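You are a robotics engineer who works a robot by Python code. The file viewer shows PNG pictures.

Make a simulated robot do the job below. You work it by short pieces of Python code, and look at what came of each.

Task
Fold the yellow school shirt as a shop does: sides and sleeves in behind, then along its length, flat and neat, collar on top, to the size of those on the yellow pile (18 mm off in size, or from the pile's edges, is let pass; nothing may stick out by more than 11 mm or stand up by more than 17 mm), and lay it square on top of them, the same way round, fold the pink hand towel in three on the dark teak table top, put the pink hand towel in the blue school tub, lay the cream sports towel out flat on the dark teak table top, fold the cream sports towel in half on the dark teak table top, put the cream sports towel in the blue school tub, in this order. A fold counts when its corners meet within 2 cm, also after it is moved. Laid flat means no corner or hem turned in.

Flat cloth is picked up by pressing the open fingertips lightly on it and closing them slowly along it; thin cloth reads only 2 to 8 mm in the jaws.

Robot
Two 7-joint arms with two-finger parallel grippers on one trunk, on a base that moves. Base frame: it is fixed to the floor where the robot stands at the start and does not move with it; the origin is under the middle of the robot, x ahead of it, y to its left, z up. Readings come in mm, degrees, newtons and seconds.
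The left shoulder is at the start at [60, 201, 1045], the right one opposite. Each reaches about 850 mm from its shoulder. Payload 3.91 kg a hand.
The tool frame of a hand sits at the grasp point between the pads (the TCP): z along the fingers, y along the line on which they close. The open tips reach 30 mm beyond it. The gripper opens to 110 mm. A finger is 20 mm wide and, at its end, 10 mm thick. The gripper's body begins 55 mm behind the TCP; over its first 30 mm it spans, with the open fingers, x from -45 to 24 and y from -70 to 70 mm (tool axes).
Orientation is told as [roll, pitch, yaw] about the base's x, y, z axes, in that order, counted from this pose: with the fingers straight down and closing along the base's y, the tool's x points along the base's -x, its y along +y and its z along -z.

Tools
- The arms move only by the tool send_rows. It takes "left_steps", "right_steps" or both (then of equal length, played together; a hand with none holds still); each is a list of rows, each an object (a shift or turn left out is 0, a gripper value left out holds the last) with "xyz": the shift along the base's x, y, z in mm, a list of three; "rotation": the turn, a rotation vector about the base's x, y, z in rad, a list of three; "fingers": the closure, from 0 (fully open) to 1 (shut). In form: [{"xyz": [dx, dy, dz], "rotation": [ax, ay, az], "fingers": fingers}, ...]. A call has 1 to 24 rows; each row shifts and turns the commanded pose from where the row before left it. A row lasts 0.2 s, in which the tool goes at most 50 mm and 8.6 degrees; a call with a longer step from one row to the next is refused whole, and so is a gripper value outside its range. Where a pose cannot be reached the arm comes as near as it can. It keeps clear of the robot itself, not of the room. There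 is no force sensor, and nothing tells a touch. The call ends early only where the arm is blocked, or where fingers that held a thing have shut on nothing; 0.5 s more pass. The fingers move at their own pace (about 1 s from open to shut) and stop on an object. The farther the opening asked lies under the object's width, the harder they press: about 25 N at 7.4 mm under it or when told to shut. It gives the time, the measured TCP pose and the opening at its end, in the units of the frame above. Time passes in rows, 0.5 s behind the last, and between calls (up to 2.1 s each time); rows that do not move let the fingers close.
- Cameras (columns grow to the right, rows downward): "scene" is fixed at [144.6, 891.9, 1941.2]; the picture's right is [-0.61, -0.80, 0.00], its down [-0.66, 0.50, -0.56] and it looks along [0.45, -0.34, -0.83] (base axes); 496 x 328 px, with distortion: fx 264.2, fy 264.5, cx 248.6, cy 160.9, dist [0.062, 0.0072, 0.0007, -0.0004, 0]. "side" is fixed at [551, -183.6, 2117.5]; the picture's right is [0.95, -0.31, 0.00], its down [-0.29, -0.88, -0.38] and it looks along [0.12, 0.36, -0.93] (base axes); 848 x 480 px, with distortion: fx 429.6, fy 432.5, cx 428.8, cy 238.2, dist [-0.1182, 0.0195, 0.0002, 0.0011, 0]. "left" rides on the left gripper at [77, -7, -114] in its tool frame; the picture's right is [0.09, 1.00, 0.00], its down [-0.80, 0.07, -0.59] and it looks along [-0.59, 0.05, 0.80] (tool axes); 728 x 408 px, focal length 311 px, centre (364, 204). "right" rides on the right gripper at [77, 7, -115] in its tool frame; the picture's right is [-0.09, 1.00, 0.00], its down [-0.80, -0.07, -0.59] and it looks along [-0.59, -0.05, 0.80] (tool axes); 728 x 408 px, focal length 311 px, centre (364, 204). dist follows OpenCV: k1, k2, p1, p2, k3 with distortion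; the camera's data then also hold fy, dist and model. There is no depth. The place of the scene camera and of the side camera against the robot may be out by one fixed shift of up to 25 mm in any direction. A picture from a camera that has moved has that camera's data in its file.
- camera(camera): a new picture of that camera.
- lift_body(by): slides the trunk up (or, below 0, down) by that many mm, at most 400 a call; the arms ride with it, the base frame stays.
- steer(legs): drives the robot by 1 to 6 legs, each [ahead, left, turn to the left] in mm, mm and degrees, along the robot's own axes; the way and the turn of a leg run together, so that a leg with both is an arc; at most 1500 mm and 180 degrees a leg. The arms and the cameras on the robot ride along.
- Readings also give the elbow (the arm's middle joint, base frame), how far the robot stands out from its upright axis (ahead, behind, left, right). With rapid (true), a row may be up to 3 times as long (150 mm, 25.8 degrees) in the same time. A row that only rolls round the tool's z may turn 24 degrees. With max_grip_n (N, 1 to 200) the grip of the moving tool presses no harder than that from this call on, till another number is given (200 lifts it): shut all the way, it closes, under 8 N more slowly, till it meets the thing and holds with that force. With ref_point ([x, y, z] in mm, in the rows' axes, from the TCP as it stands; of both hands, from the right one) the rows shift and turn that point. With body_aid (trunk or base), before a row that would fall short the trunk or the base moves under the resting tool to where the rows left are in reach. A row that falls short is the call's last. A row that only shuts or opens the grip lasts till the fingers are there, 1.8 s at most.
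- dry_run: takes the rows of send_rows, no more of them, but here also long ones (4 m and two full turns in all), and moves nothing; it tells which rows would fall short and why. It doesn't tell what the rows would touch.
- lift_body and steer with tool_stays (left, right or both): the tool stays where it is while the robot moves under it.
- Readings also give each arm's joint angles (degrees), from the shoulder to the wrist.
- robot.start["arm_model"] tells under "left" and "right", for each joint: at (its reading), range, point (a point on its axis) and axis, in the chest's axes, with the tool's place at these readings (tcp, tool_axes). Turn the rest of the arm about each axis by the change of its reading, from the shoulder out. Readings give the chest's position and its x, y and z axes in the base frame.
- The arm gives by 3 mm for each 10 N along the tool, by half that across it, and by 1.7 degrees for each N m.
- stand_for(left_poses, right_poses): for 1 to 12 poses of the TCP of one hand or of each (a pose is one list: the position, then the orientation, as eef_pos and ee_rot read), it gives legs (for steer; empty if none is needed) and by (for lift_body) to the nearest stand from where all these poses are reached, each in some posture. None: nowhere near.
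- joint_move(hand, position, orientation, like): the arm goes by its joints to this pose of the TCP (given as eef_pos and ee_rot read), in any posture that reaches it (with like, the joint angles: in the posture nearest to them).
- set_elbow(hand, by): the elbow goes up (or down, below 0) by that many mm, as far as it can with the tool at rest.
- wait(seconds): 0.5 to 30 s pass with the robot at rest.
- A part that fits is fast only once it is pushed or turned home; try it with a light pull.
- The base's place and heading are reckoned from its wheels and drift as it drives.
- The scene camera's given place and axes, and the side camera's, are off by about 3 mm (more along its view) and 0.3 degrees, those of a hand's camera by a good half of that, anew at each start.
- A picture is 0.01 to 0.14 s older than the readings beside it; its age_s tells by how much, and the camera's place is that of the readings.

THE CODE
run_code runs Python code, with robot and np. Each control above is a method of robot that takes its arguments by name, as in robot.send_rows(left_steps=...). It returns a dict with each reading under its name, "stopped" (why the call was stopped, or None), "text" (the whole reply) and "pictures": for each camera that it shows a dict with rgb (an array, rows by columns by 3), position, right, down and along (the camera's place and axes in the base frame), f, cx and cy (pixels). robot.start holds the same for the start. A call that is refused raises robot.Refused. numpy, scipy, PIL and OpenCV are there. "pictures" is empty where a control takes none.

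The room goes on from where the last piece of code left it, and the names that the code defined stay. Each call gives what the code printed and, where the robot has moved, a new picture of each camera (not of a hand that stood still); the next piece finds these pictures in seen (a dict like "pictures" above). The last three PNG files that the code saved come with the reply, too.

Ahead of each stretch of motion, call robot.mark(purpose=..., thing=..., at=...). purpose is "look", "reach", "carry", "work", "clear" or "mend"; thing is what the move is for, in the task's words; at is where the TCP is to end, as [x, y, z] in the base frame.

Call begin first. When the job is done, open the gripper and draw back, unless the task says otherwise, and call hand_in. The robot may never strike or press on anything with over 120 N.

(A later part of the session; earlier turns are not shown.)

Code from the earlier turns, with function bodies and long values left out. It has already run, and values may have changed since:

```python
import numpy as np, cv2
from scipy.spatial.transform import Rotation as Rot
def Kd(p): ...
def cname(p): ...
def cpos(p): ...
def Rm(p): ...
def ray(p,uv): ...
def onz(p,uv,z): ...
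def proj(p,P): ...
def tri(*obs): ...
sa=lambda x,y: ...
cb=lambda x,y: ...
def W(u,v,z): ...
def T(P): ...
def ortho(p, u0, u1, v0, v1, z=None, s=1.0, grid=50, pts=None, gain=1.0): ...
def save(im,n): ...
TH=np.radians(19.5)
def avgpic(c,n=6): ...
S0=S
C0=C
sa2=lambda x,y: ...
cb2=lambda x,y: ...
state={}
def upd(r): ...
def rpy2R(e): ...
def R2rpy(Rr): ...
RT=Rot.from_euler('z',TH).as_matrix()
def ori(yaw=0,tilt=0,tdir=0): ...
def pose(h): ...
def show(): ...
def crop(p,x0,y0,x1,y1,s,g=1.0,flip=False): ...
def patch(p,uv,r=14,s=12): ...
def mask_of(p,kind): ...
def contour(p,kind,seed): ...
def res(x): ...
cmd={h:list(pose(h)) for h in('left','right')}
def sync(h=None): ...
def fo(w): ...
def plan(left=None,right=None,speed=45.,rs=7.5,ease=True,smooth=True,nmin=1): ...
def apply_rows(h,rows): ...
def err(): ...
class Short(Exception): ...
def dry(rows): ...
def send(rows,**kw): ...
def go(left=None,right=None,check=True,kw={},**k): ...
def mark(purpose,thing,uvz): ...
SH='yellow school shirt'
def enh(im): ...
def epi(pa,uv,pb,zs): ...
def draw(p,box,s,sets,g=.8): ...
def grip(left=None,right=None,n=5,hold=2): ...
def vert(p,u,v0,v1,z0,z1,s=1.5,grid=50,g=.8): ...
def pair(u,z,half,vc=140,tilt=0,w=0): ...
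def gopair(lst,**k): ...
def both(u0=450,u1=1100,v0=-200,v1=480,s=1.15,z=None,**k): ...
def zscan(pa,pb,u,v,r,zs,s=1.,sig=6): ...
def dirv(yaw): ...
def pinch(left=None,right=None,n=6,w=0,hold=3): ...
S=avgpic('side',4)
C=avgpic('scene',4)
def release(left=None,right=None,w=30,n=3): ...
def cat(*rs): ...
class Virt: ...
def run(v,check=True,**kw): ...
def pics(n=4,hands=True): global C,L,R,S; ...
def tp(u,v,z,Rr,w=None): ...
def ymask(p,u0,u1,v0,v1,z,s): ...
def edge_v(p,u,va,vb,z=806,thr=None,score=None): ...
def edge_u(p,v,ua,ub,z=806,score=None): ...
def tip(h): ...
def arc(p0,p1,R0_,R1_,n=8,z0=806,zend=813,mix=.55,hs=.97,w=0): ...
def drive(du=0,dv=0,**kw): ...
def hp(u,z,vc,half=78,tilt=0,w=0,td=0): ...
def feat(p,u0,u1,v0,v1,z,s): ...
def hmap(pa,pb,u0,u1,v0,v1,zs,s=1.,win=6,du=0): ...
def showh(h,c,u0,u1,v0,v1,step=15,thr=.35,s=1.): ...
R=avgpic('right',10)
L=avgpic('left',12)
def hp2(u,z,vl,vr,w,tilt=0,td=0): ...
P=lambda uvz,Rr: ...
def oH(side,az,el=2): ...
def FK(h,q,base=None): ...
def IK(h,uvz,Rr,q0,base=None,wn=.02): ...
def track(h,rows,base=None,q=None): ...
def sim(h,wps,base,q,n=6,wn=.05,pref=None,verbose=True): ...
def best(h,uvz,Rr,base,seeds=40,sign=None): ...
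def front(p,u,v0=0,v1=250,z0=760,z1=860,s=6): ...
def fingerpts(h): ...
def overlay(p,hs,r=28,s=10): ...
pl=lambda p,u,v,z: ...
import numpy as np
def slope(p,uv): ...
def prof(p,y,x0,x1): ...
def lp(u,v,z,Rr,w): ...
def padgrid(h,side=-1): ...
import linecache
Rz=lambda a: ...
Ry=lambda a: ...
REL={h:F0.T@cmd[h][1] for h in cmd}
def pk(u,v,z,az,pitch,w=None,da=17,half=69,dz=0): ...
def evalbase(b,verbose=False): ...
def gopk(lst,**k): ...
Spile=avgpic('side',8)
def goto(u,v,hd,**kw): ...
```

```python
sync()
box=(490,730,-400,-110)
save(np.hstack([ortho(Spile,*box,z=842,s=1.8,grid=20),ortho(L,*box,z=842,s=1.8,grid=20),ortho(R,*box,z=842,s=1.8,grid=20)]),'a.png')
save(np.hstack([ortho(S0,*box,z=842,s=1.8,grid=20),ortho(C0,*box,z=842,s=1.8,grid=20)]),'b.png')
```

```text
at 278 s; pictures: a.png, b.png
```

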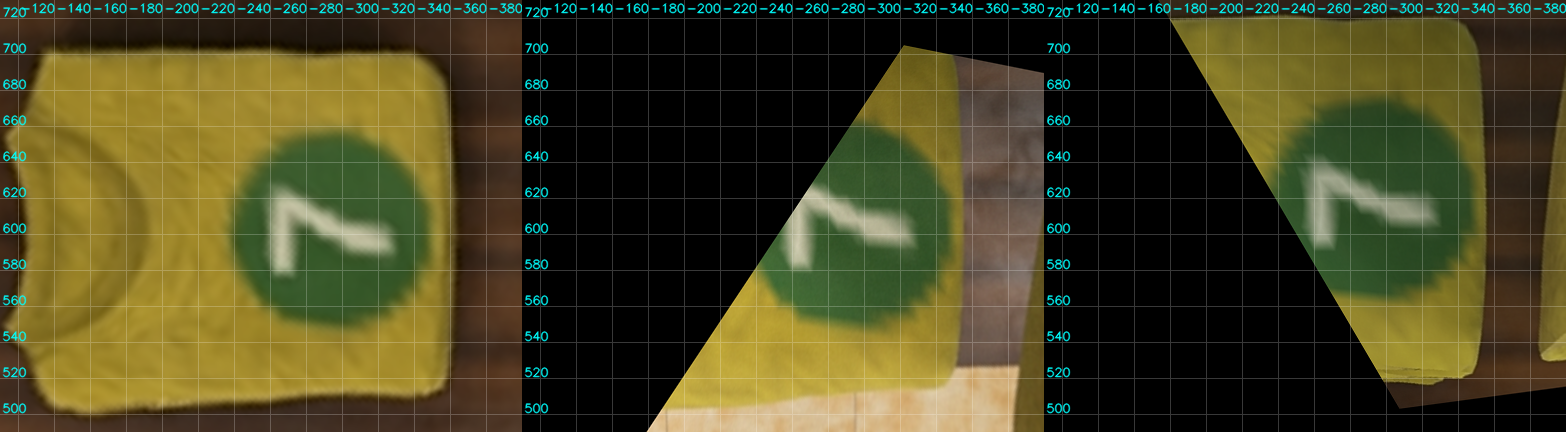

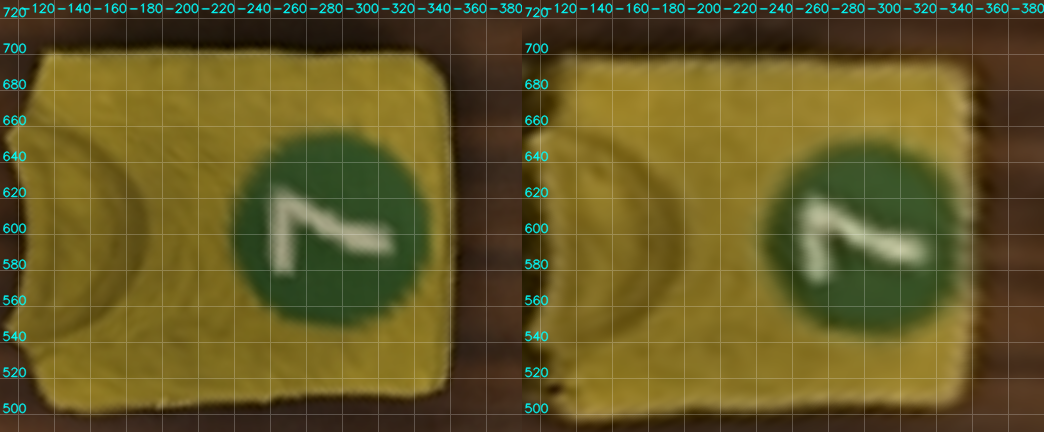

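```python
def seven(p,z,box=(540,680,-360,-220),s=2.):
    im=ortho(p,*box,z=z,s=s,grid=0).astype(float)
    g=cv2.GaussianBlur(im[...,2],(0,0),1.2*s)
    return g
def reg(a,b,s=2.,m=50):
    t=a[m:-m,m:-m].astype(np.float32)
    r=cv2.matchTemplate(b.astype(np.float32),t,cv2.TM_CCOEFF_NORMED);i,j=np.unravel_index(r.argmax(),r.shape)
    return (-(i-m)/s,-(j-m)/s,round(float(r.max()),2))
for z in(842,848,852,856):
    a=seven(Spile,z,(540,660,-355,-235))
    print(z,[ (n,reg(a,seven(p,z,(540,660,-355,-235)),m=48)) for n,p in(('C',C0),('L',L),('R',R))])
fp=fingerpts('left');fr=fingerpts('right')
for f,obs in((fp,[(499,367.5),(506.5,364)]),(fr,[(448.7,401),(454.5,395.5)])):
    top=f[1::2][np.argsort(-f[1::2][:,2])[:2]]
    print(T(onz(S,np.mean(obs,0),top[:,2].mean())-top.mean(0)).round(1))
# table's near edge and wall-side direction in the hand cameras
print(T(onz(L,[(166,181),(192,165),(120,212)],800)).round(1))
print(T(onz(L,[(340,10),(340,65)],800)).round(1), T(onz(R,[(372,20),(372,60)],800)).round(1))
print([edge_v(Spile,600,-420,-330,z=835)] )
save(np.hstack([ortho(p,440,760,-760,-110,z=800,s=1.3,grid=50) for p in(L,Spile)]),'a.png')
```

```text
842 [('C', (np.float64(-5.0), np.float64(-6.5), 0.98)), ('L', (np.float64(4.0), np.float64(0.0), 0.87)), ('R', (np.float64(15.5), np.float64(2.5), 0.99))]
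848 [('C', (np.float64(-5.5), np.float64(-0.5), 0.98)), ('L', (np.float64(8.0), np.float64(1.0), 0.86)), ('R', (np.float64(12.5), np.float64(3.5), 0.99))]
852 [('C', (np.float64(-5.5), np.float64(4.0), 0.98)), ('L', (np.float64(10.5), np.float64(1.5), 0.86)), ('R', (np.float64(10.5), np.float64(4.5), 0.99))]
856 [('C', (np.float64(-5.5), np.float64(8.5), 0.98)), ('L', (np.float64(13.5), np.float64(2.0), 0.85)), ('R', (np.float64(8.5), np.float64(5.0), 0.99))]
[-15.4  -5.8   0. ]
[-12.9  -4.5   0. ]
[[ 489.8 -365.5  800. ]
 [ 489.6 -403.2  800. ]
 [ 487.  -306.3  800. ]]
[[ 599.  -734.2  800. ]
 [ 505.3 -736.4  800. ]] [[ 607.4 -787.3  800. ]
 [ 682.3 -795.3  800. ]]
[-361.8]
at 278 s; pictures: a.png
```

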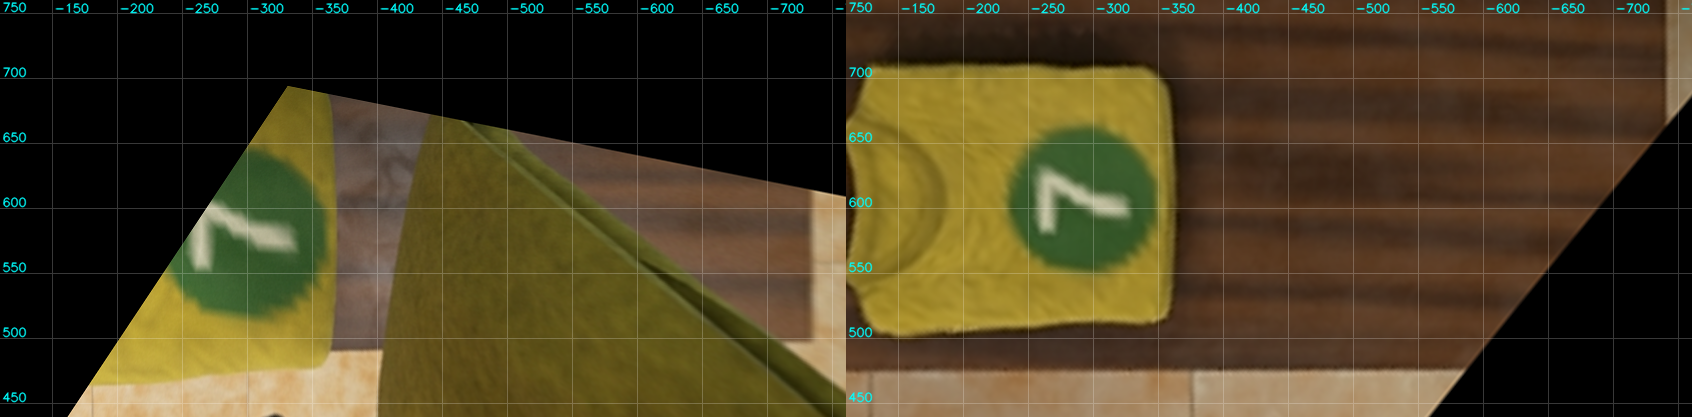

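```python
ODO={'R':np.eye(3),'t':np.zeros(3)}   # true = R@told + t
raw=dict(state)
def _conv():
    Rc,tc=ODO['R'],ODO['t'];state.update(raw)
    for k in('left_eef_pos','right_eef_pos','left_elbow','right_elbow','chest position'): state[k]=(Rc@np.array(raw[k],float)+tc).round(1).tolist()
    for k in('left_ee_rot','right_ee_rot'): state[k]=R2rpy(Rc@rpy2R(raw[k])).tolist()
    state['chest axes']=(np.array(raw['chest axes'])@Rc.T).tolist()
    b=raw['robot x, y, heading'];p=Rc@np.array([b[0],b[1],0.])+tc
    state['robot x, y, heading']=[p[0],p[1],round(b[2]+float(np.degrees(np.arctan2(Rc[1,0],Rc[0,0]))),2)]
def upd(r):
    for k,v in r.items():
        if k not in('pictures','text'): raw[k]=v
    _conv()
    if r.get('stopped'): print('STOPPED:',r['stopped'])
    return r
def odo_fix(p0,d,ang=0):
    """what now reads p0 (u,v) is truly at p0+d; headings are truly +ang"""
    Rr=Rz(ang);t=W(p0[0]+d[0],p0[1]+d[1],0)-Rr@W(p0[0],p0[1],0)
    ODO['R']=Rr@ODO['R'];ODO['t']=Rr@ODO['t']+t
    for h in cmd: cmd[h][0]=Rr@cmd[h][0]+t;cmd[h][1]=Rr@cmd[h][1]
    _conv()
def told_rows(rows):
    Rc=ODO['R'].T;o={}
    for h,v in rows.items():
        o[h+'_steps']=[{k:([round(float(a),5) for a in Rc@np.array(x,float)] if k in('xyz','rotation') else x) for k,x in r.items()} for r in v]
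    return o
def dry(rows):
    n=len(next(iter(rows.values())))
    if n>24:
        k=int(np.ceil(n/24)); rr={}
        for h,rs_ in rows.items():
            rr[h]=[]
            for i in range(0,n,k):
                q=Rot.identity()
                for r in rs_[i:i+k]: q=Rot.from_rotvec(r.get('rotation',[0,0,0]))*q
                rr[h].append({'xyz':np.sum([r.get('xyz',[0,0,0]) for r in rs_[i:i+k]],0).tolist(),'rotation':q.as_rotvec().tolist()})
        rows=rr
    return robot.dry_run(**told_rows(rows))
def send(rows,**kw):
    n=len(next(iter(rows.values())));k=int(np.ceil(n/24));sz=int(np.ceil(n/k))
    for i in range(0,n,sz):
        r=upd(robot.send_rows(**told_rows({h:v[i:i+sz] for h,v in rows.items()}),**kw))
        for h,v in rows.items(): apply_rows(h,v[i:i+sz])
        e=err()
        if r.get('stopped') or max(np.linalg.norm(e[h][0]) for h in rows)>12:
            print(r['text']);print(e);globals()['cmd_old']={h:[cmd[h][0].copy(),cmd[h][1].copy()] for h in cmd};sync();raise Short()
    return r
def told(P): return ODO['R'].T@(np.array(P,float)-ODO['t'])
def mark(purpose,thing,uvz): robot.mark(purpose=purpose,thing=thing,at=[float(a) for a in told(W(*uvz))])
def avgpic(c,n=6):
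    ps=[robot.camera(camera=c)['pictures'][c] for _ in range(n)]
    p=dict(ps[-1]); p['rgb']=np.mean([q['rgb'] for q in ps],0).round().astype(np.uint8)
    if c in('left','right'):
        p['position']=ODO['R']@np.array(p['position'],float)+ODO['t']
        for k in('right','down','along'): p[k]=ODO['R']@np.array(p[k],float)
    return p
def goto(u,v,hd,**kw):
    before={h:pose(h) for h in cmd}
    b=state['robot x, y, heading'];th=np.radians(hd+np.degrees(TH)-b[2])
    D=W(u,v,0)-np.array([b[0],b[1],0])
    d=Rot.from_euler('z',-(np.radians(b[2])+th/2)).apply(D)/np.sinc(th/2/np.pi)
    r=upd(robot.steer(legs=[[float(d[0]),float(d[1]),float(np.degrees(th))]],**kw))
    for h in cmd:
        p,Rr=pose(h);Rb=Rr@before[h][1].T; cmd[h][0]=p+Rb@(cmd[h][0]-before[h][0]); cmd[h][1]=Rb@cmd[h][1]
    return r
odo_fix((612,-290),(-12,-4),-1.0)
pics(4)
show();print(tip('left'),tip('right'))
save(np.hstack([crop(S,425,335,525,435,7),crop(C,310,55,380,125,10)]),'a.png')
save(np.hstack([crop(R,480,0,620,120,5,.7),crop(L,130,0,270,240,2.5,.7)]),'b.png')
```

```text
left uvz [ 669.2 -345.1 1095.9] fing [-0.23 -0.82 -0.52] close [-0.03 -0.53  0.85] w 7.7 q [   2.   59.   21.   59.    8.   22. -139.] elb [ 699.  124. 1297.]
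right uvz [ 519.4 -326.2 1105.2] fing [ 0.13 -0.84 -0.52] close [ 0.    0.52 -0.85] w 7.4 q [-61.  70. -70.  88.  13.   9. -47.] elb [ 414.  125. 1338.]
base [294. 306.] -42.4 chest z 1134.7 t 276.9
[ 662.23252808 -369.81167919 1080.39421373] [ 523.38671261 -351.55889313 1089.60778564]
at 278 s; pictures: a.png, b.png
```

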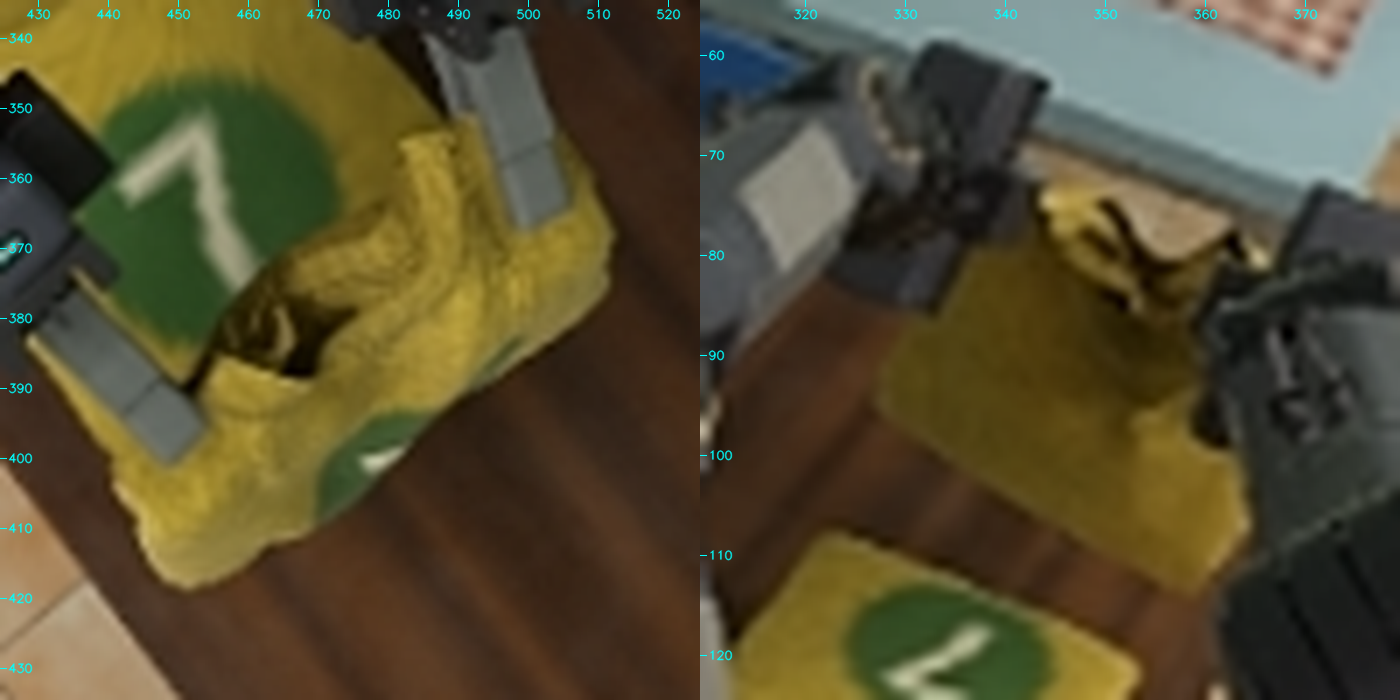

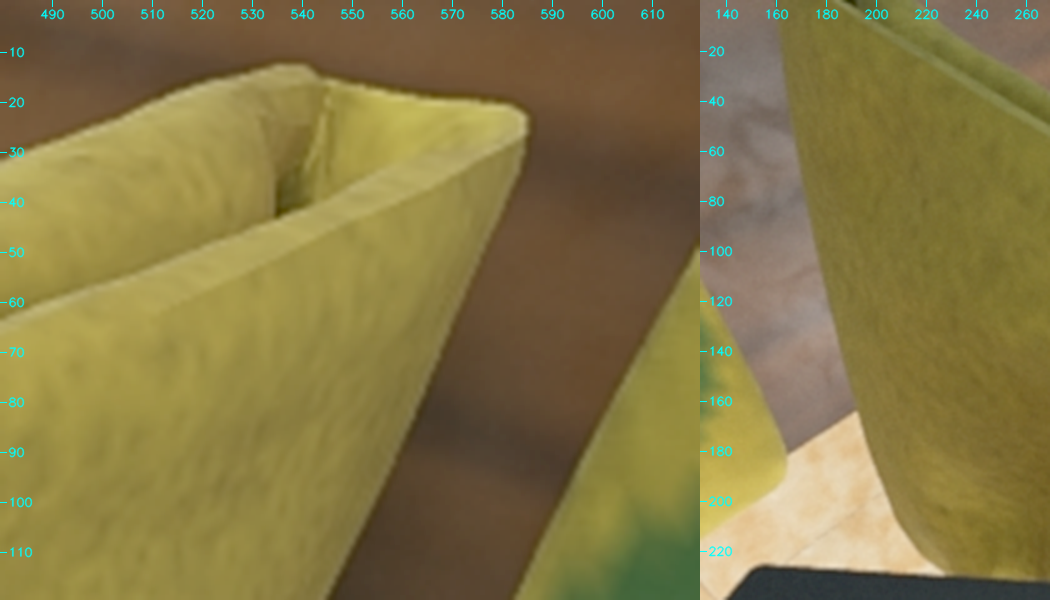

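```python
def tt(*o):
    X,e=tri(*o);return T(X).round(1),e
print('near-bottom corner R+C',tt((R,(584,23)),(C,(358.5,113.5))),'R+L',tt((R,(584,23)),(L,(212,213))))
print('far-bottom: C ray',[T(onz(C,(327.3,95),z)).round() for z in(880,890,900,910)])
# the bottom edge as a plane through each hand camera
for p,pts in((L,[(162,15),(172,80),(192,160),(207,205)]),(R,[(583,33),(566,75),(545,119),(505,190),(478,225)])):
    for z in(880,890,900): print(z,T(onz(p,pts,z)).round().tolist())
print([T(onz(C,[(327.3,95),(342,105),(358.5,113.5)],z)).round().tolist() for z in(880,890,900)])
print('S outline',[T(onz(S,[(451,418.5),(462,413),(470,409.5),(485,396),(500,384),(511.5,376)],z)).round().tolist() for z in(915,)])
```

```text
near-bottom corner R+C (array([ 503. , -365.4,  891. ]), [0.2, 0.2]) R+L (array([ 499.1, -358.4,  905.1]), [0.1, 0.1])
far-bottom: C ray [array([ 702., -422.,  880.]), array([ 700., -410.,  890.]), array([ 697., -399.,  900.]), array([ 695., -387.,  910.])]
880 [[675.0, -401.0, 880.0], [629.0, -388.0, 880.0], [550.0, -374.0, 880.0], [486.0, -367.0, 880.0]]
890 [[679.0, -395.0, 890.0], [634.0, -383.0, 890.0], [558.0, -370.0, 890.0], [497.0, -363.0, 890.0]]
900 [[682.0, -390.0, 900.0], [640.0, -378.0, 900.0], [567.0, -366.0, 900.0], [508.0, -359.0, 900.0]]
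880 [[513.0, -369.0, 880.0], [545.0, -370.0, 880.0], [587.0, -375.0, 880.0], [688.0, -392.0, 880.0], [772.0, -416.0, 880.0]]
890 [[510.0, -364.0, 890.0], [541.0, -365.0, 890.0], [581.0, -370.0, 890.0], [679.0, -386.0, 890.0], [760.0, -409.0, 890.0]]
900 [[507.0, -359.0, 900.0], [536.0, -360.0, 900.0], [575.0, -364.0, 900.0], [669.0, -381.0, 900.0], [747.0, -403.0, 900.0]]
[[[702.0, -422.0, 880.0], [602.0, -391.0, 880.0], [504.0, -378.0, 880.0]], [[700.0, -410.0, 890.0], [600.0, -380.0, 890.0], [503.0, -366.0, 890.0]], [[697.0, -399.0, 900.0], [599.0, -369.0, 900.0], [502.0, -355.0, 900.0]]]
S outline [[[501.0, -399.0, 915.0], [532.0, -406.0, 915.0], [554.0, -412.0, 915.0], [607.0, -410.0, 915.0], [658.0, -412.0, 915.0], [696.0, -415.0, 915.0]]]
at 278 s; pictures: none, as the robot has not moved
```

```python
Rx=lambda a:Rot.from_euler('x',a,degrees=True).as_matrix()
def pk(u,v,z,az,pitch,w=None,da=17,half=69,roll=0):
    Fm=Rz(az)@Rx(-roll)@Ry(pitch);o={}
    for h,s in(('left',1),('right',-1)):
        t=np.array([u,v,z])+Fm@np.array([s*da/2,s*half,0])
        o[h]=tp(t[0],t[1],t[2],RT@Fm@REL[h],w)
    return o
lay=[(607,-268,1003,-84,30,dict(roll=2.5)),(606.5,-203,938,-87,25,dict(roll=1)),(606,-178,885,-88.7,20),(606,-172,862,-88.7,18)]
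td=[(604,-335,1062,-85,32,dict(roll=2.3)),(607,-329,1036,-82,32,dict(roll=3.3))]
P=[pk(*a[:5],**(a[5] if len(a)>5 else {})) for a in td+lay+[(606,-110,890,-88.7,18)]]
rows=plan(left=[p['left'] for p in P],right=[p['right'] for p in P],speed=25,rs=5)
print(dry(rows)['text'])
mark('carry',SH,(606,-145,872))
gopk(td,speed=14,rs=2.5)
show();print(err())
pics(4)
save(np.vstack([L['rgb'],R['rgb']]),'a.png')
save(np.hstack([crop(S,400,300,530,430,5.4),crop(C,295,70,375,150,702/80)]),'b.png')
```

```text
every row is in reach
left uvz [ 679.6 -300.6 1042.8] fing [-0.12 -0.85 -0.51] close [ 0.11 -0.52  0.85] w 7.7 q [   9.   56.   24.   76.    9.    4. -137.] elb [ 724.  150. 1297.]
right uvz [ 530.5 -306.7 1060.9] fing [ 0.24 -0.81 -0.53] close [-0.13  0.52 -0.85] w 7.4 q [-59.  69. -62.  94.   8.  -2. -52.] elb [ 409.  113. 1343.]
base [294. 306.] -42.4 chest z 1134.8 t 279.8
{'left': ([0.1, 0.4, 0.0], 0.3), 'right': ([-0.3, 0.4, 0.5], 0.1)}
at 280 s; pictures: scene, right, left, side, a.png, b.png
```

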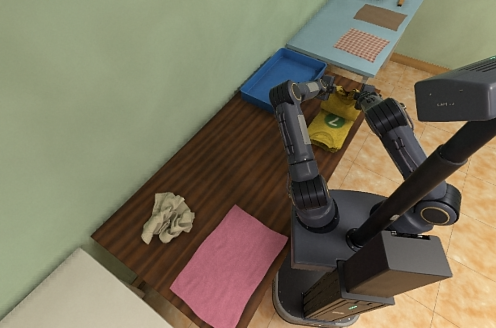

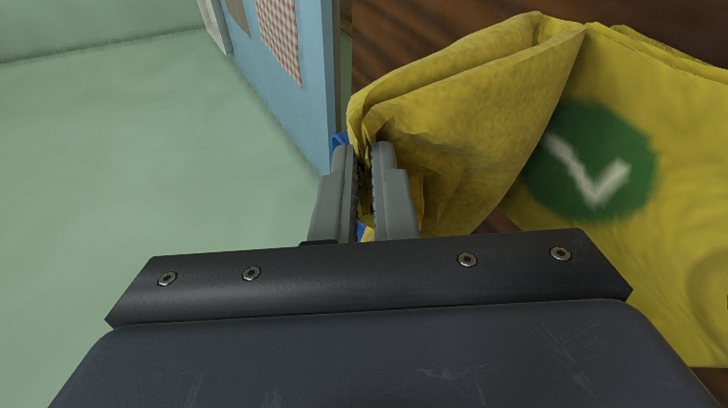

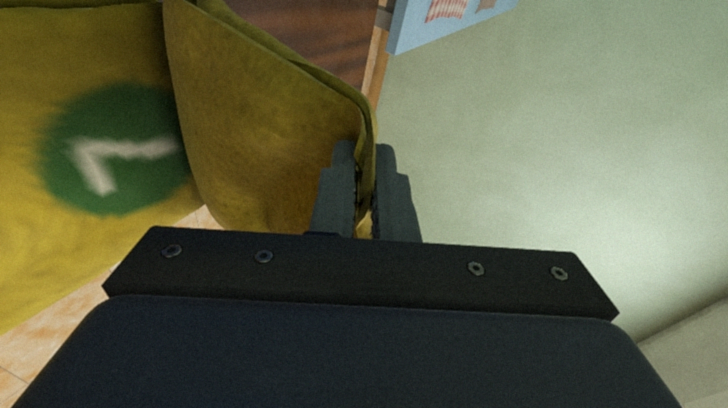

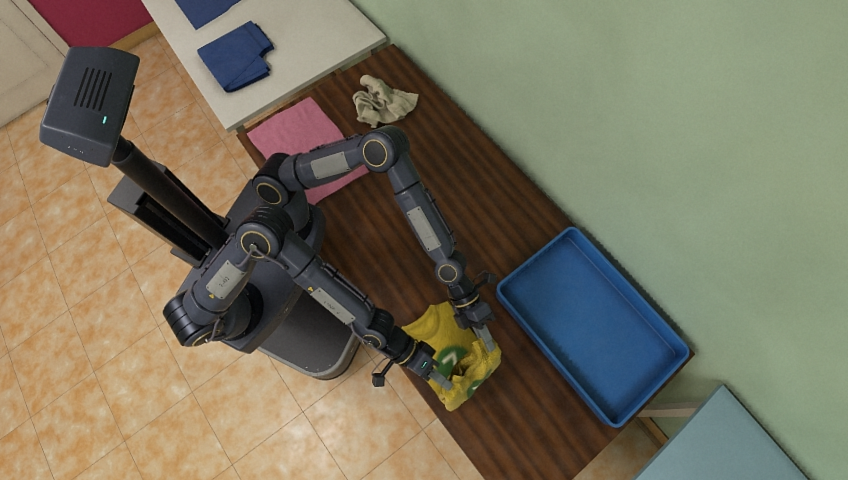

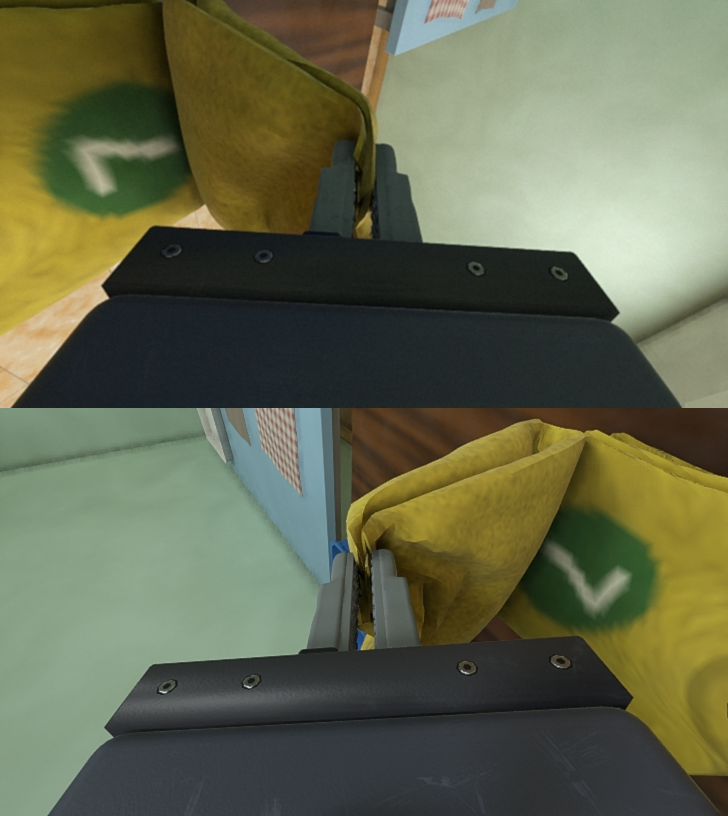

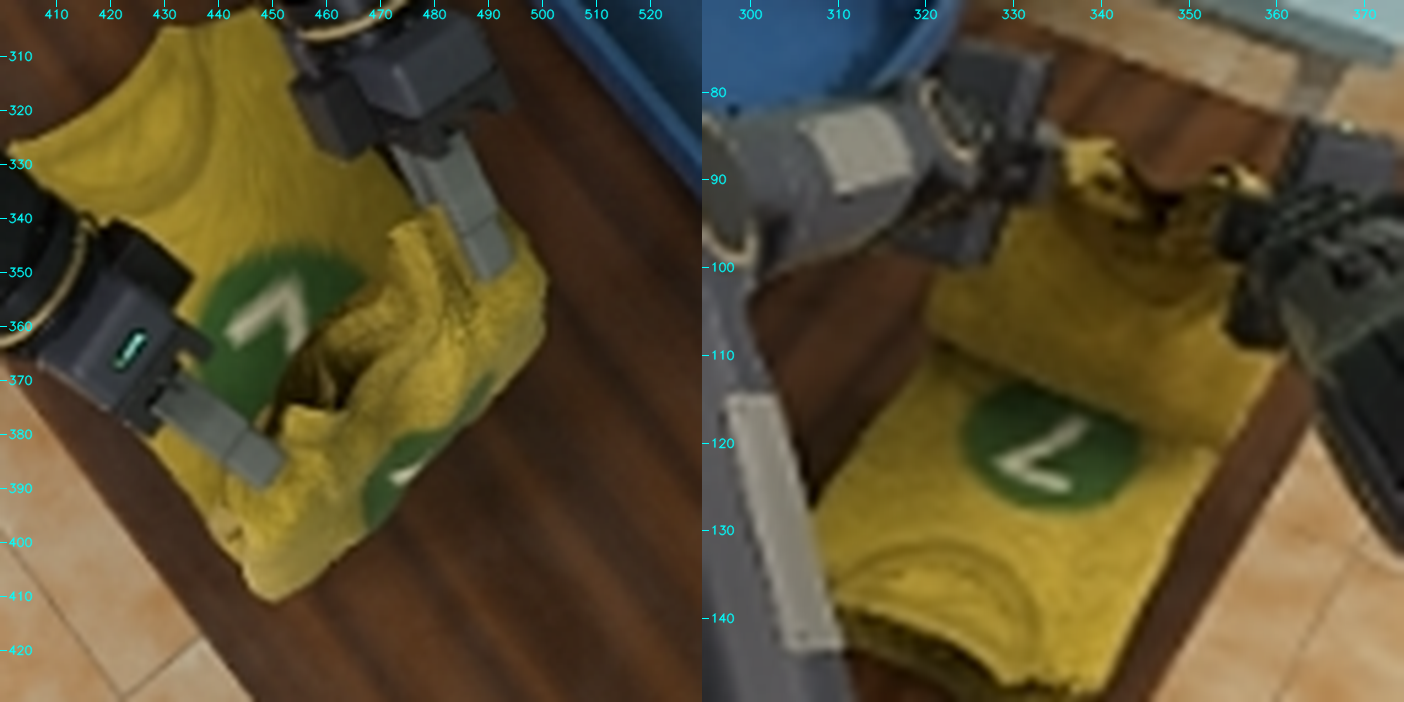

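```python
gopk([(607,-305,1022,-83,31,dict(roll=3))]+lay,speed=20,rs=3.5)
show();print(err())
pics(6)
def pile_outline(p,z=842):
    return [(503,-160),(511,-340),(520,-357),(600,-361),(680,-359),(700,-340),(702,-240),(702,-136),(655,-113),(600,-126),(547,-113),(510,-130)]
PO=pile_outline(None)
box=(470,740,-400,-80)
save(np.hstack([ortho(S,*box,z=860,s=2.4,grid=20,pts=PO),ortho(C,*box,z=860,s=2.4,grid=20,pts=PO)]),'a.png')
save(np.vstack([enh(crop(L,150,0,520,260,2.6,.7)),enh(crop(R,220,0,590,260,2.6,.7))]),'b.png')
```

```text
DRY: left hand would fall short: row 9 (row 9: the arm would meet the other arm; short by 10.0 mm and 1.0 degrees; another posture of the arm reaches the last pose; with body_aid the robot looks for a place from which the rows are in reach)
Traceback (most recent call last):
  File "code103", line 1, in <module>
    gopk([(607,-305,1022,-83,31,dict(roll=3))]+lay,speed=20,rs=3.5)
    ~~~~^^^^^^^^^^^^^^^^^^^^^^^^^^^^^^^^^^^^^^^^^^^^^^^^^^^^^^^^^^^
  File "code96", line 3, in gopk
    return go(left=[p['left'] for p in P],right=[p['right'] for p in P],**k)
  File "code12", line 7, in go
    print('DRY:',r['text']); raise Short()
                             ^^^^^^^^^^^^^
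Short
at 280 s; pictures: scene, side
```

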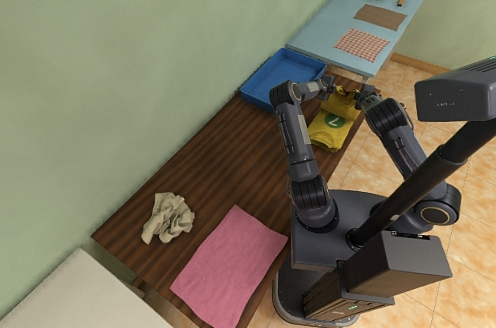

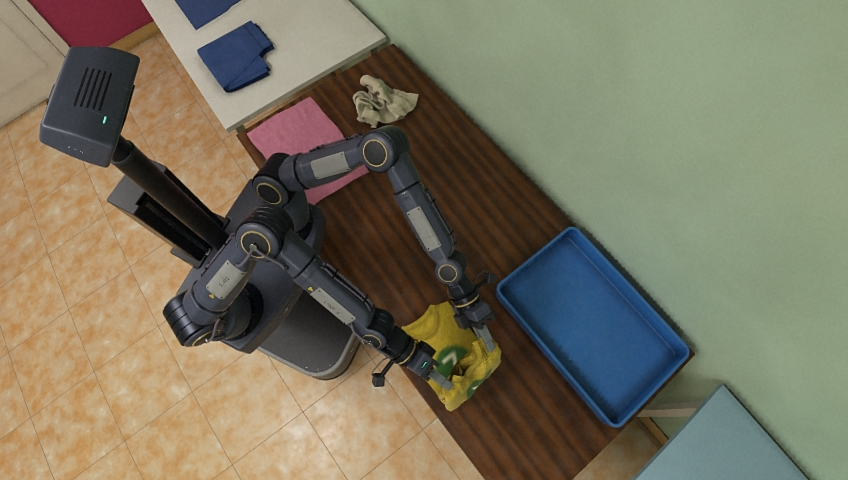

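```python
def rowspk(lst,**k):
    P=[pk(*a[:5],**(a[5] if len(a)>5 else {})) for a in lst]
    return plan(left=[p['left'] for p in P],right=[p['right'] for p in P],**k)
def mk(p1,p2,p3,p4):
    return [(607,-305,1022,-83,31,dict(roll=3)),(607,-268,1003,-84,p1,dict(roll=2.5)),(606.5,-203,938,-87,p2,dict(roll=1)),(606,-178,885,-88.7,p3),(606,-172,862,-88.7,p4)]
for ps in[(30,25,20,18),(30,28,26,24),(24,18,18,18),(20,14,16,18),(36,36,30,24),(32,32,32,30)]:
    for sp in(16,20,25):
        with Virt() as v:
            v.add(rowspk(mk(*ps),speed=sp,rs=4))
            n=len(v.rows['left'])
            t1=dry(v.rows)['text'][:110]
            v.add(rowspk([(606,-110,885,-88.7,ps[3])],speed=25,rs=4))
            t2=dry(v.rows)['text'][:110]
        print(ps,sp,n,t1,'|',t2)
```

```text
(30, 25, 20, 18) 16 18 every row is in reach | every row is in reach
(30, 25, 20, 18) 20 15 left hand would fall short: row 9 (row 9: the arm would meet the other arm; short by 10.0 mm and 1.0 degrees;  | left hand would fall short: row 9 (row 9: the arm would meet the other arm; short by 10.0 mm and 1.0 degrees; 
(30, 25, 20, 18) 25 12 every row is in reach | every row is in reach
(30, 28, 26, 24) 16 18 every row is in reach | every row is in reach
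(30, 28, 26, 24) 20 14 left hand would fall short: row 9 (row 9: the arm would meet the other arm; short by 10.0 mm and 0.0 degrees;  | left hand would fall short: row 9 (row 9: the arm would meet the other arm; short by 10.0 mm and 0.0 degrees; 
(30, 28, 26, 24) 25 12 left hand would fall short: row 8 (row 8: the arm would meet the other arm; short by 12.0 mm and 1.0 degrees;  | left hand would fall short: row 8 (row 8: the arm would meet the other arm; short by 12.0 mm and 1.0 degrees; 
(24, 18, 18, 18) 16 18 every row is in reach | every row is in reach
(24, 18, 18, 18) 20 15 every row is in reach | every row is in reach
(24, 18, 18, 18) 25 12 left hand would fall short: row 6 (row 6: the arm would meet the other arm; short by 12.0 mm and 1.0 degrees;  | left hand would fall short: row 6 (row 6: the arm would meet the other arm; short by 12.0 mm and 1.0 degrees; 
(20, 14, 16, 18) 16 18 every row is in reach | every row is in reach
(20, 14, 16, 18) 20 15 every row is in reach | every row is in reach
(20, 14, 16, 18) 25 13 every row is in reach | every row is in reach
(36, 36, 30, 24) 16 18 left hand would fall short: row 14 (row 14: the arm would meet the other arm; short by 8.0 mm and 1.0 degrees; | left hand would fall short: row 14 (row 14: the arm would meet the other arm; short by 8.0 mm and 1.0 degrees;
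(36, 36, 30, 24) 20 15 every row is in reach | every row is in reach
(36, 36, 30, 24) 25 12 left hand would fall short: row 9 (row 9: the arm would meet the other arm; short by 13.0 mm and 1.0 degrees;  | left hand would fall short: row 9 (row 9: the arm would meet the other arm; short by 13.0 mm and 1.0 degrees; 
(32, 32, 32, 30) 16 17 left hand would fall short: row 13 (row 13: the arm would meet the other arm; short by 8.0 mm and 0.0 degrees; | left hand would fall short: row 13 (row 13: the arm would meet the other arm; short by 8.0 mm and 0.0 degrees;
(32, 32, 32, 30) 20 14 every row is in reach | every row is in reach
(32, 32, 32, 30) 25 12 left hand would fall short: row 9 (row 9: the arm would meet the other arm; short by 12.0 mm and 0.0 degrees;  | left hand would fall short: row 9 (row 9: the arm would meet the other arm; short by 12.0 mm and 0.0 degrees;
at 280 s; pictures: scene, side
```

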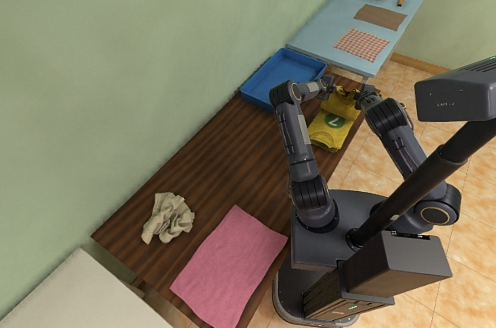

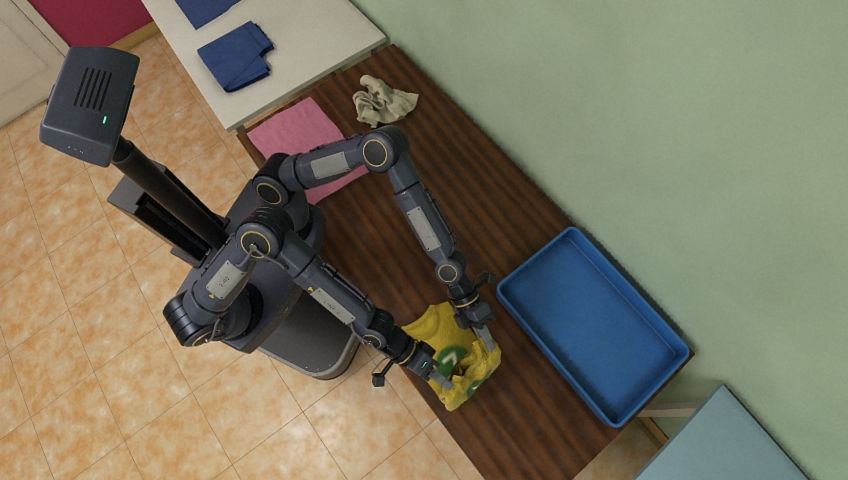

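```python
gopk(mk(20,14,16,18),speed=16,rs=4)
show();print(err())
pics(6)
PO=[(503,-160),(511,-340),(520,-357),(600,-361),(680,-359),(700,-340),(702,-240),(702,-136),(655,-113),(600,-126),(547,-113),(510,-130)]
box=(470,740,-400,-80)
save(np.hstack([ortho(S,*box,z=860,s=2.4,grid=20,pts=PO),ortho(C,*box,z=860,s=2.4,grid=20,pts=PO)]),'a.png')
save(np.vstack([enh(crop(L,150,0,520,260,2.6,.7)),enh(crop(R,220,0,590,260,2.6,.7))]),'b.png')
```

```text
left uvz [ 681.1 -150.5  870. ] fing [-0.18 -0.93 -0.31] close [-0.01 -0.31  0.95] w 7.7 q [  56.   86.   52.   99.  -44.  -13. -147.] elb [ 828.  304. 1060.]
right uvz [ 531.5 -137.3  874.1] fing [ 0.18 -0.94 -0.3 ] close [-0.02  0.3  -0.95] w 7.4 q [-75.  99. -40. 102.  84. -38. -84.] elb [ 470.  232. 1193.]
base [294. 306.] -42.4 chest z 1133.8 t 285.0
{'left': ([0.4, -0.0, 1.5], 0.3), 'right': ([-0.1, 0.1, 0.3], 0.4)}
at 296 s; pictures: scene, right, left, side, a.png, b.png
```

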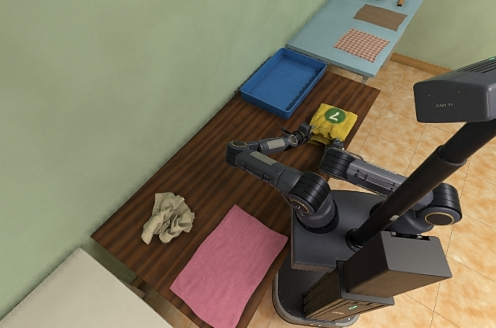

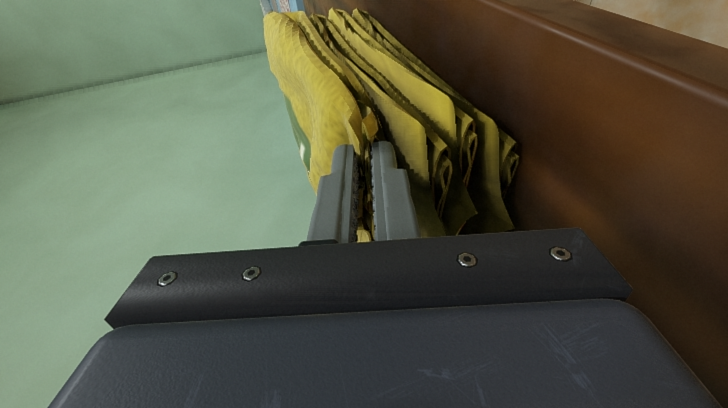

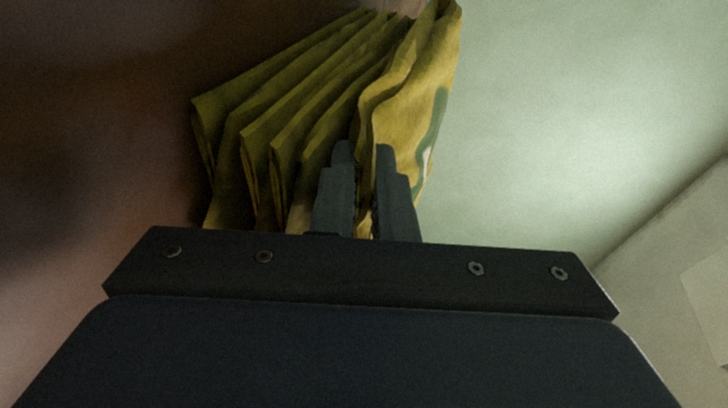

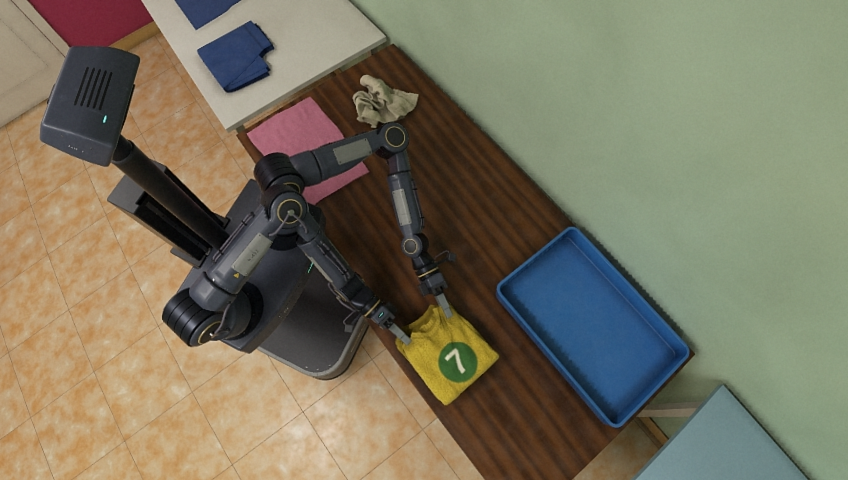

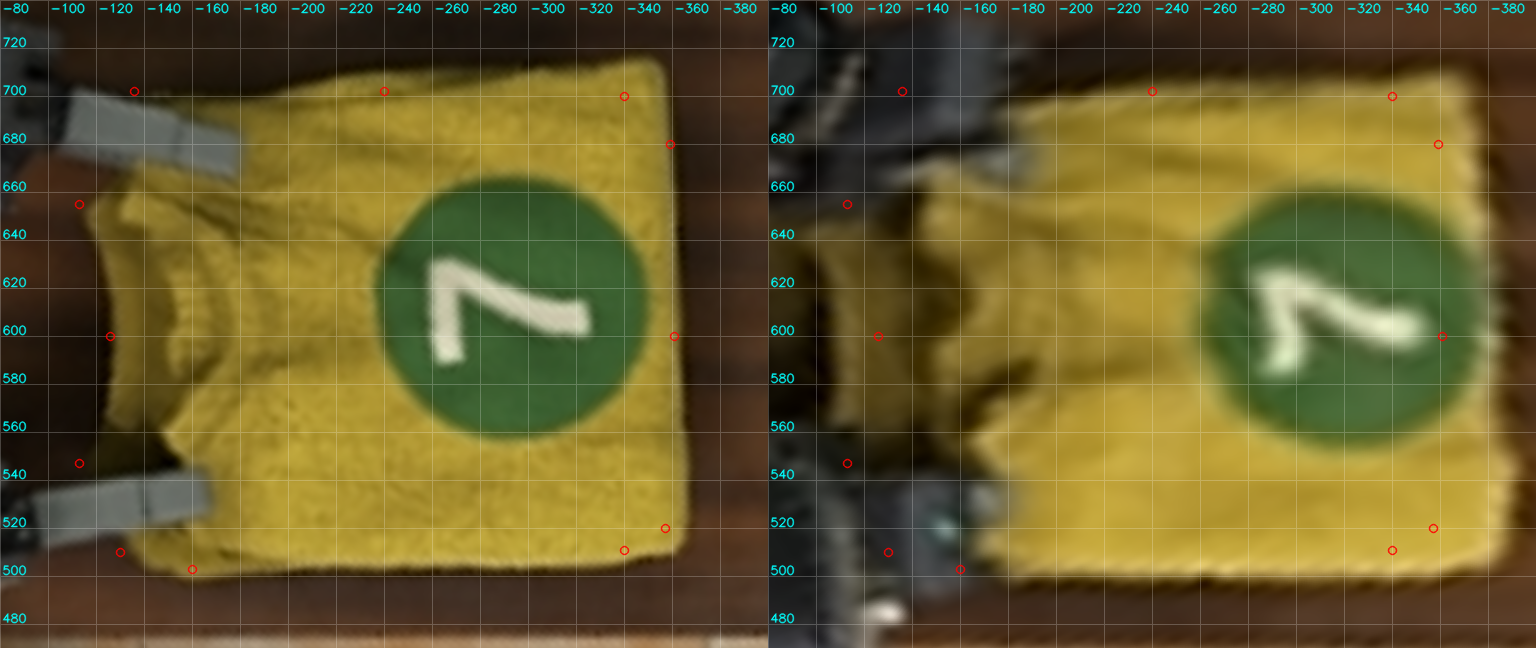

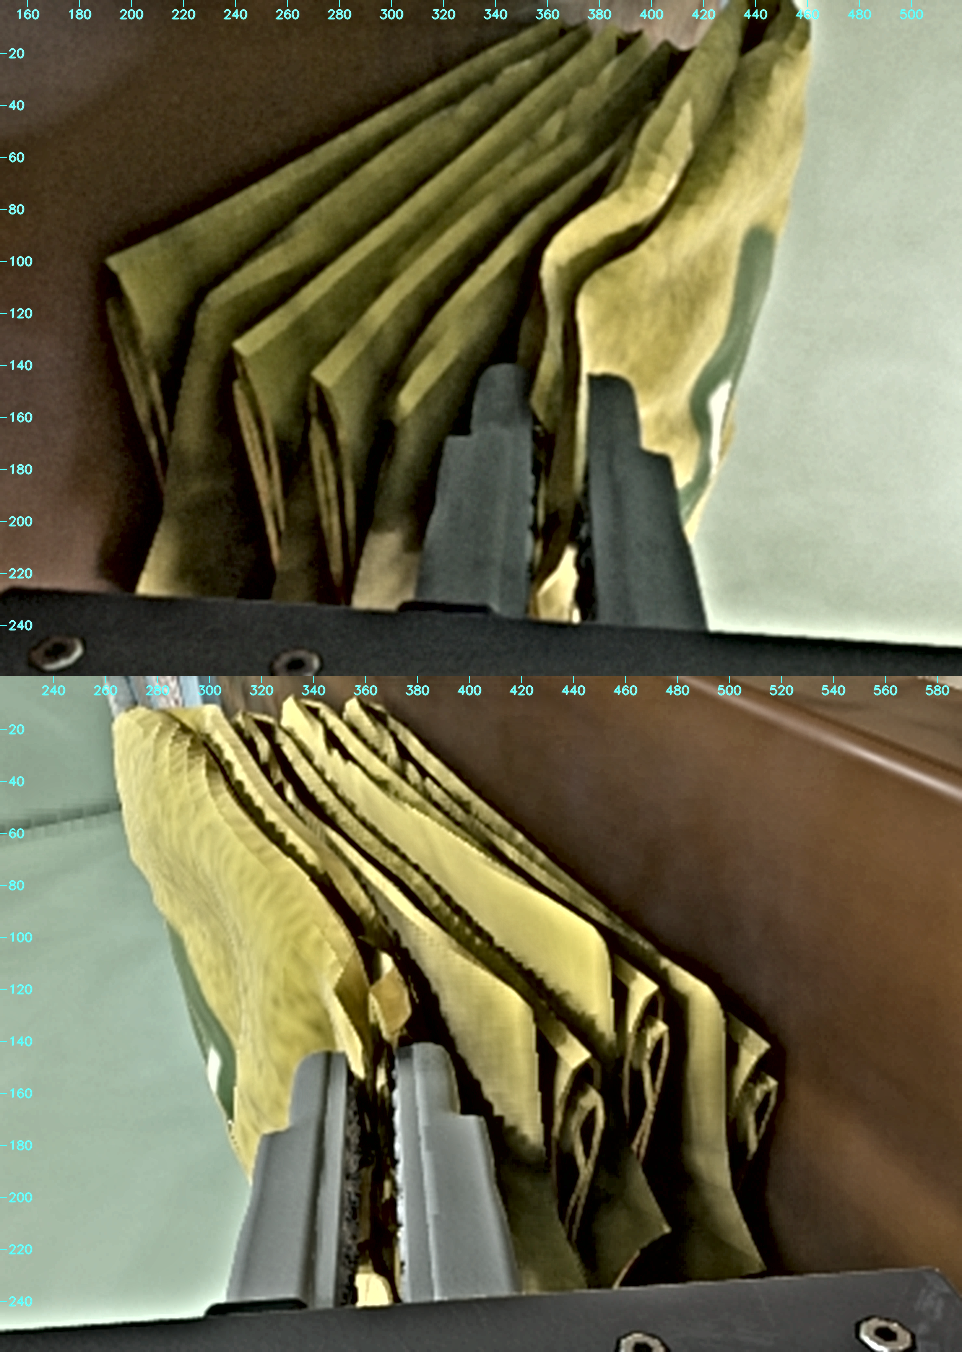

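```python
show();print(err())
pics(10)
zs=list(np.arange(845,900,2.))
h_,c_=hmap(S,C,490,725,-375,-110,zs,du=-5)
print('heights above 802.5');showh(h_,c_,490,725,-375,-110)
h2,c2=hmap(Spile,C0,490,725,-375,-110,list(np.arange(820,870,2.)),du=-5)
print('pile');showh(h2,c2,490,725,-375,-110,step=20)
box=(480,730,-385,-95)
save(np.hstack([enh(ortho(Spile,*box,z=846,s=2.7,grid=0)),enh(ortho(S,*box,z=870,s=2.7,grid=0))]),'a.png')
def sidev(p,u,v0=-390,v1=-100,z0=795,z1=905,s=4.5): return vert(p,u,v0,v1,z0,z1,s=s,grid=20,g=.6)
save(np.vstack([sidev(R,507),sidev(L,703)]),'b.png')
```

```text
left uvz [ 681.1 -150.5  870. ] fing [-0.18 -0.93 -0.31] close [-0.01 -0.31  0.95] w 7.7 q [  56.   86.   52.   99.  -44.  -13. -147.] elb [ 828.  304. 1060.]
right uvz [ 531.5 -137.3  874.1] fing [ 0.18 -0.94 -0.3 ] close [-0.02  0.3  -0.95] w 7.4 q [-75.  99. -40. 102.  84. -38. -84.] elb [ 470.  232. 1193.]
base [294. 306.] -42.4 chest z 1133.8 t 285.0
{'left': ([0.4, -0.0, 1.5], 0.3), 'right': ([-0.1, 0.1, 0.3], 0.4)}
heights above 802.5
      -110 -125 -140 -155 -170 -185 -200 -215 -230 -245 -260 -275 -290 -305 -320 -335 -350 -365
 725     .    .    .    .    .    .    .    .    .    .    .    .    .    .    .    .    .    .
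 710     .    .    .    .    .    .   42   54   52   42   74   78   78   76   64   78   70    .
 695     .    .    .   80   66   52   52   58   66   82   86   82   76   94   80   72   70   74
 680     .    .    .    .    .    .   58   66   68   68   70   76   78   66   80   70   72    .
 665     .    .    .   72    .   60   66   68   72   74   78   80   74   72   80    .   72    .
 650    80   80   68   74   78   52   78   76   76   76   80   86   76   72   78   82   74   76
 635     .   80   60   42   76   76   74   74   76   78   78   86   88   84   82   82    .   78
 620     .   92   94   70   50   72   72   74   82    .   80   82   84   82   84   82   78   78
 605     .   56   54   58    .   92   72   76   74   80   82   84   80   80   82   84   78   78
 590     .   58   78   70   74   74   76   78   78   82   82   84    .   76   76   82   80   78
 575     .    .    .   68   70   76   86   84   74   76   82   84   84   74   80   82    .   76
 560     .    .   58   74   74   76   78   84    .   76   80   84   88   82   84   84   76   78
 545     .    .   88   68   74   74   78   78    .    .   78   80   82   88   88   86   78   80
 530     .    .    .    .    .    .   76    .    .    .   78   78   80   82    .    .   76   80
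 515     .    .   86   96    .   54   94   94   96   70   82   60   96   80   76   78   76   78
 500     .    .    .   96    .   52   42   68   56   70   58   46   52   80   70   80   94   78
pile
      -110 -130 -150 -170 -190 -210 -230 -250 -270 -290 -310 -330 -350 -370
 725    17   17   29    .    .    .    .    .    .    .    .    .    .    .
 705    65   27   53   49   49   53   41   53   41   39   25   33    .   49
 685     .   25   49   65   51   51   55   49   43   47   41   27   41    .
 665    37   41   47   47   49   47   47   49   47   47   47   45   39    .
 645    41   41   45   45   47   47    .   47   47   45   45   47   37    .
 625    25   39   41   45   49   49   47   47   45   47   47   43   41    .
 605     .   39   39   41   47   49   45   43   45   43   45   47   41   39
 585    39   41   39   43   47   47   47   45   47   45   45   45   41    .
 565     .   39   41   45   47   47   47   47   47   49   49   45   39   41
 545    39   41   43   47   49   49   51   49   47   49   49   47   37   43
 525    23    .   49   51   17   51   51   17   19   55   43   35   35   39
 505     .   27   27   25   17   17   47   17   43    .   53   25   41   39
at 302 s; pictures: a.png, b.png
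```

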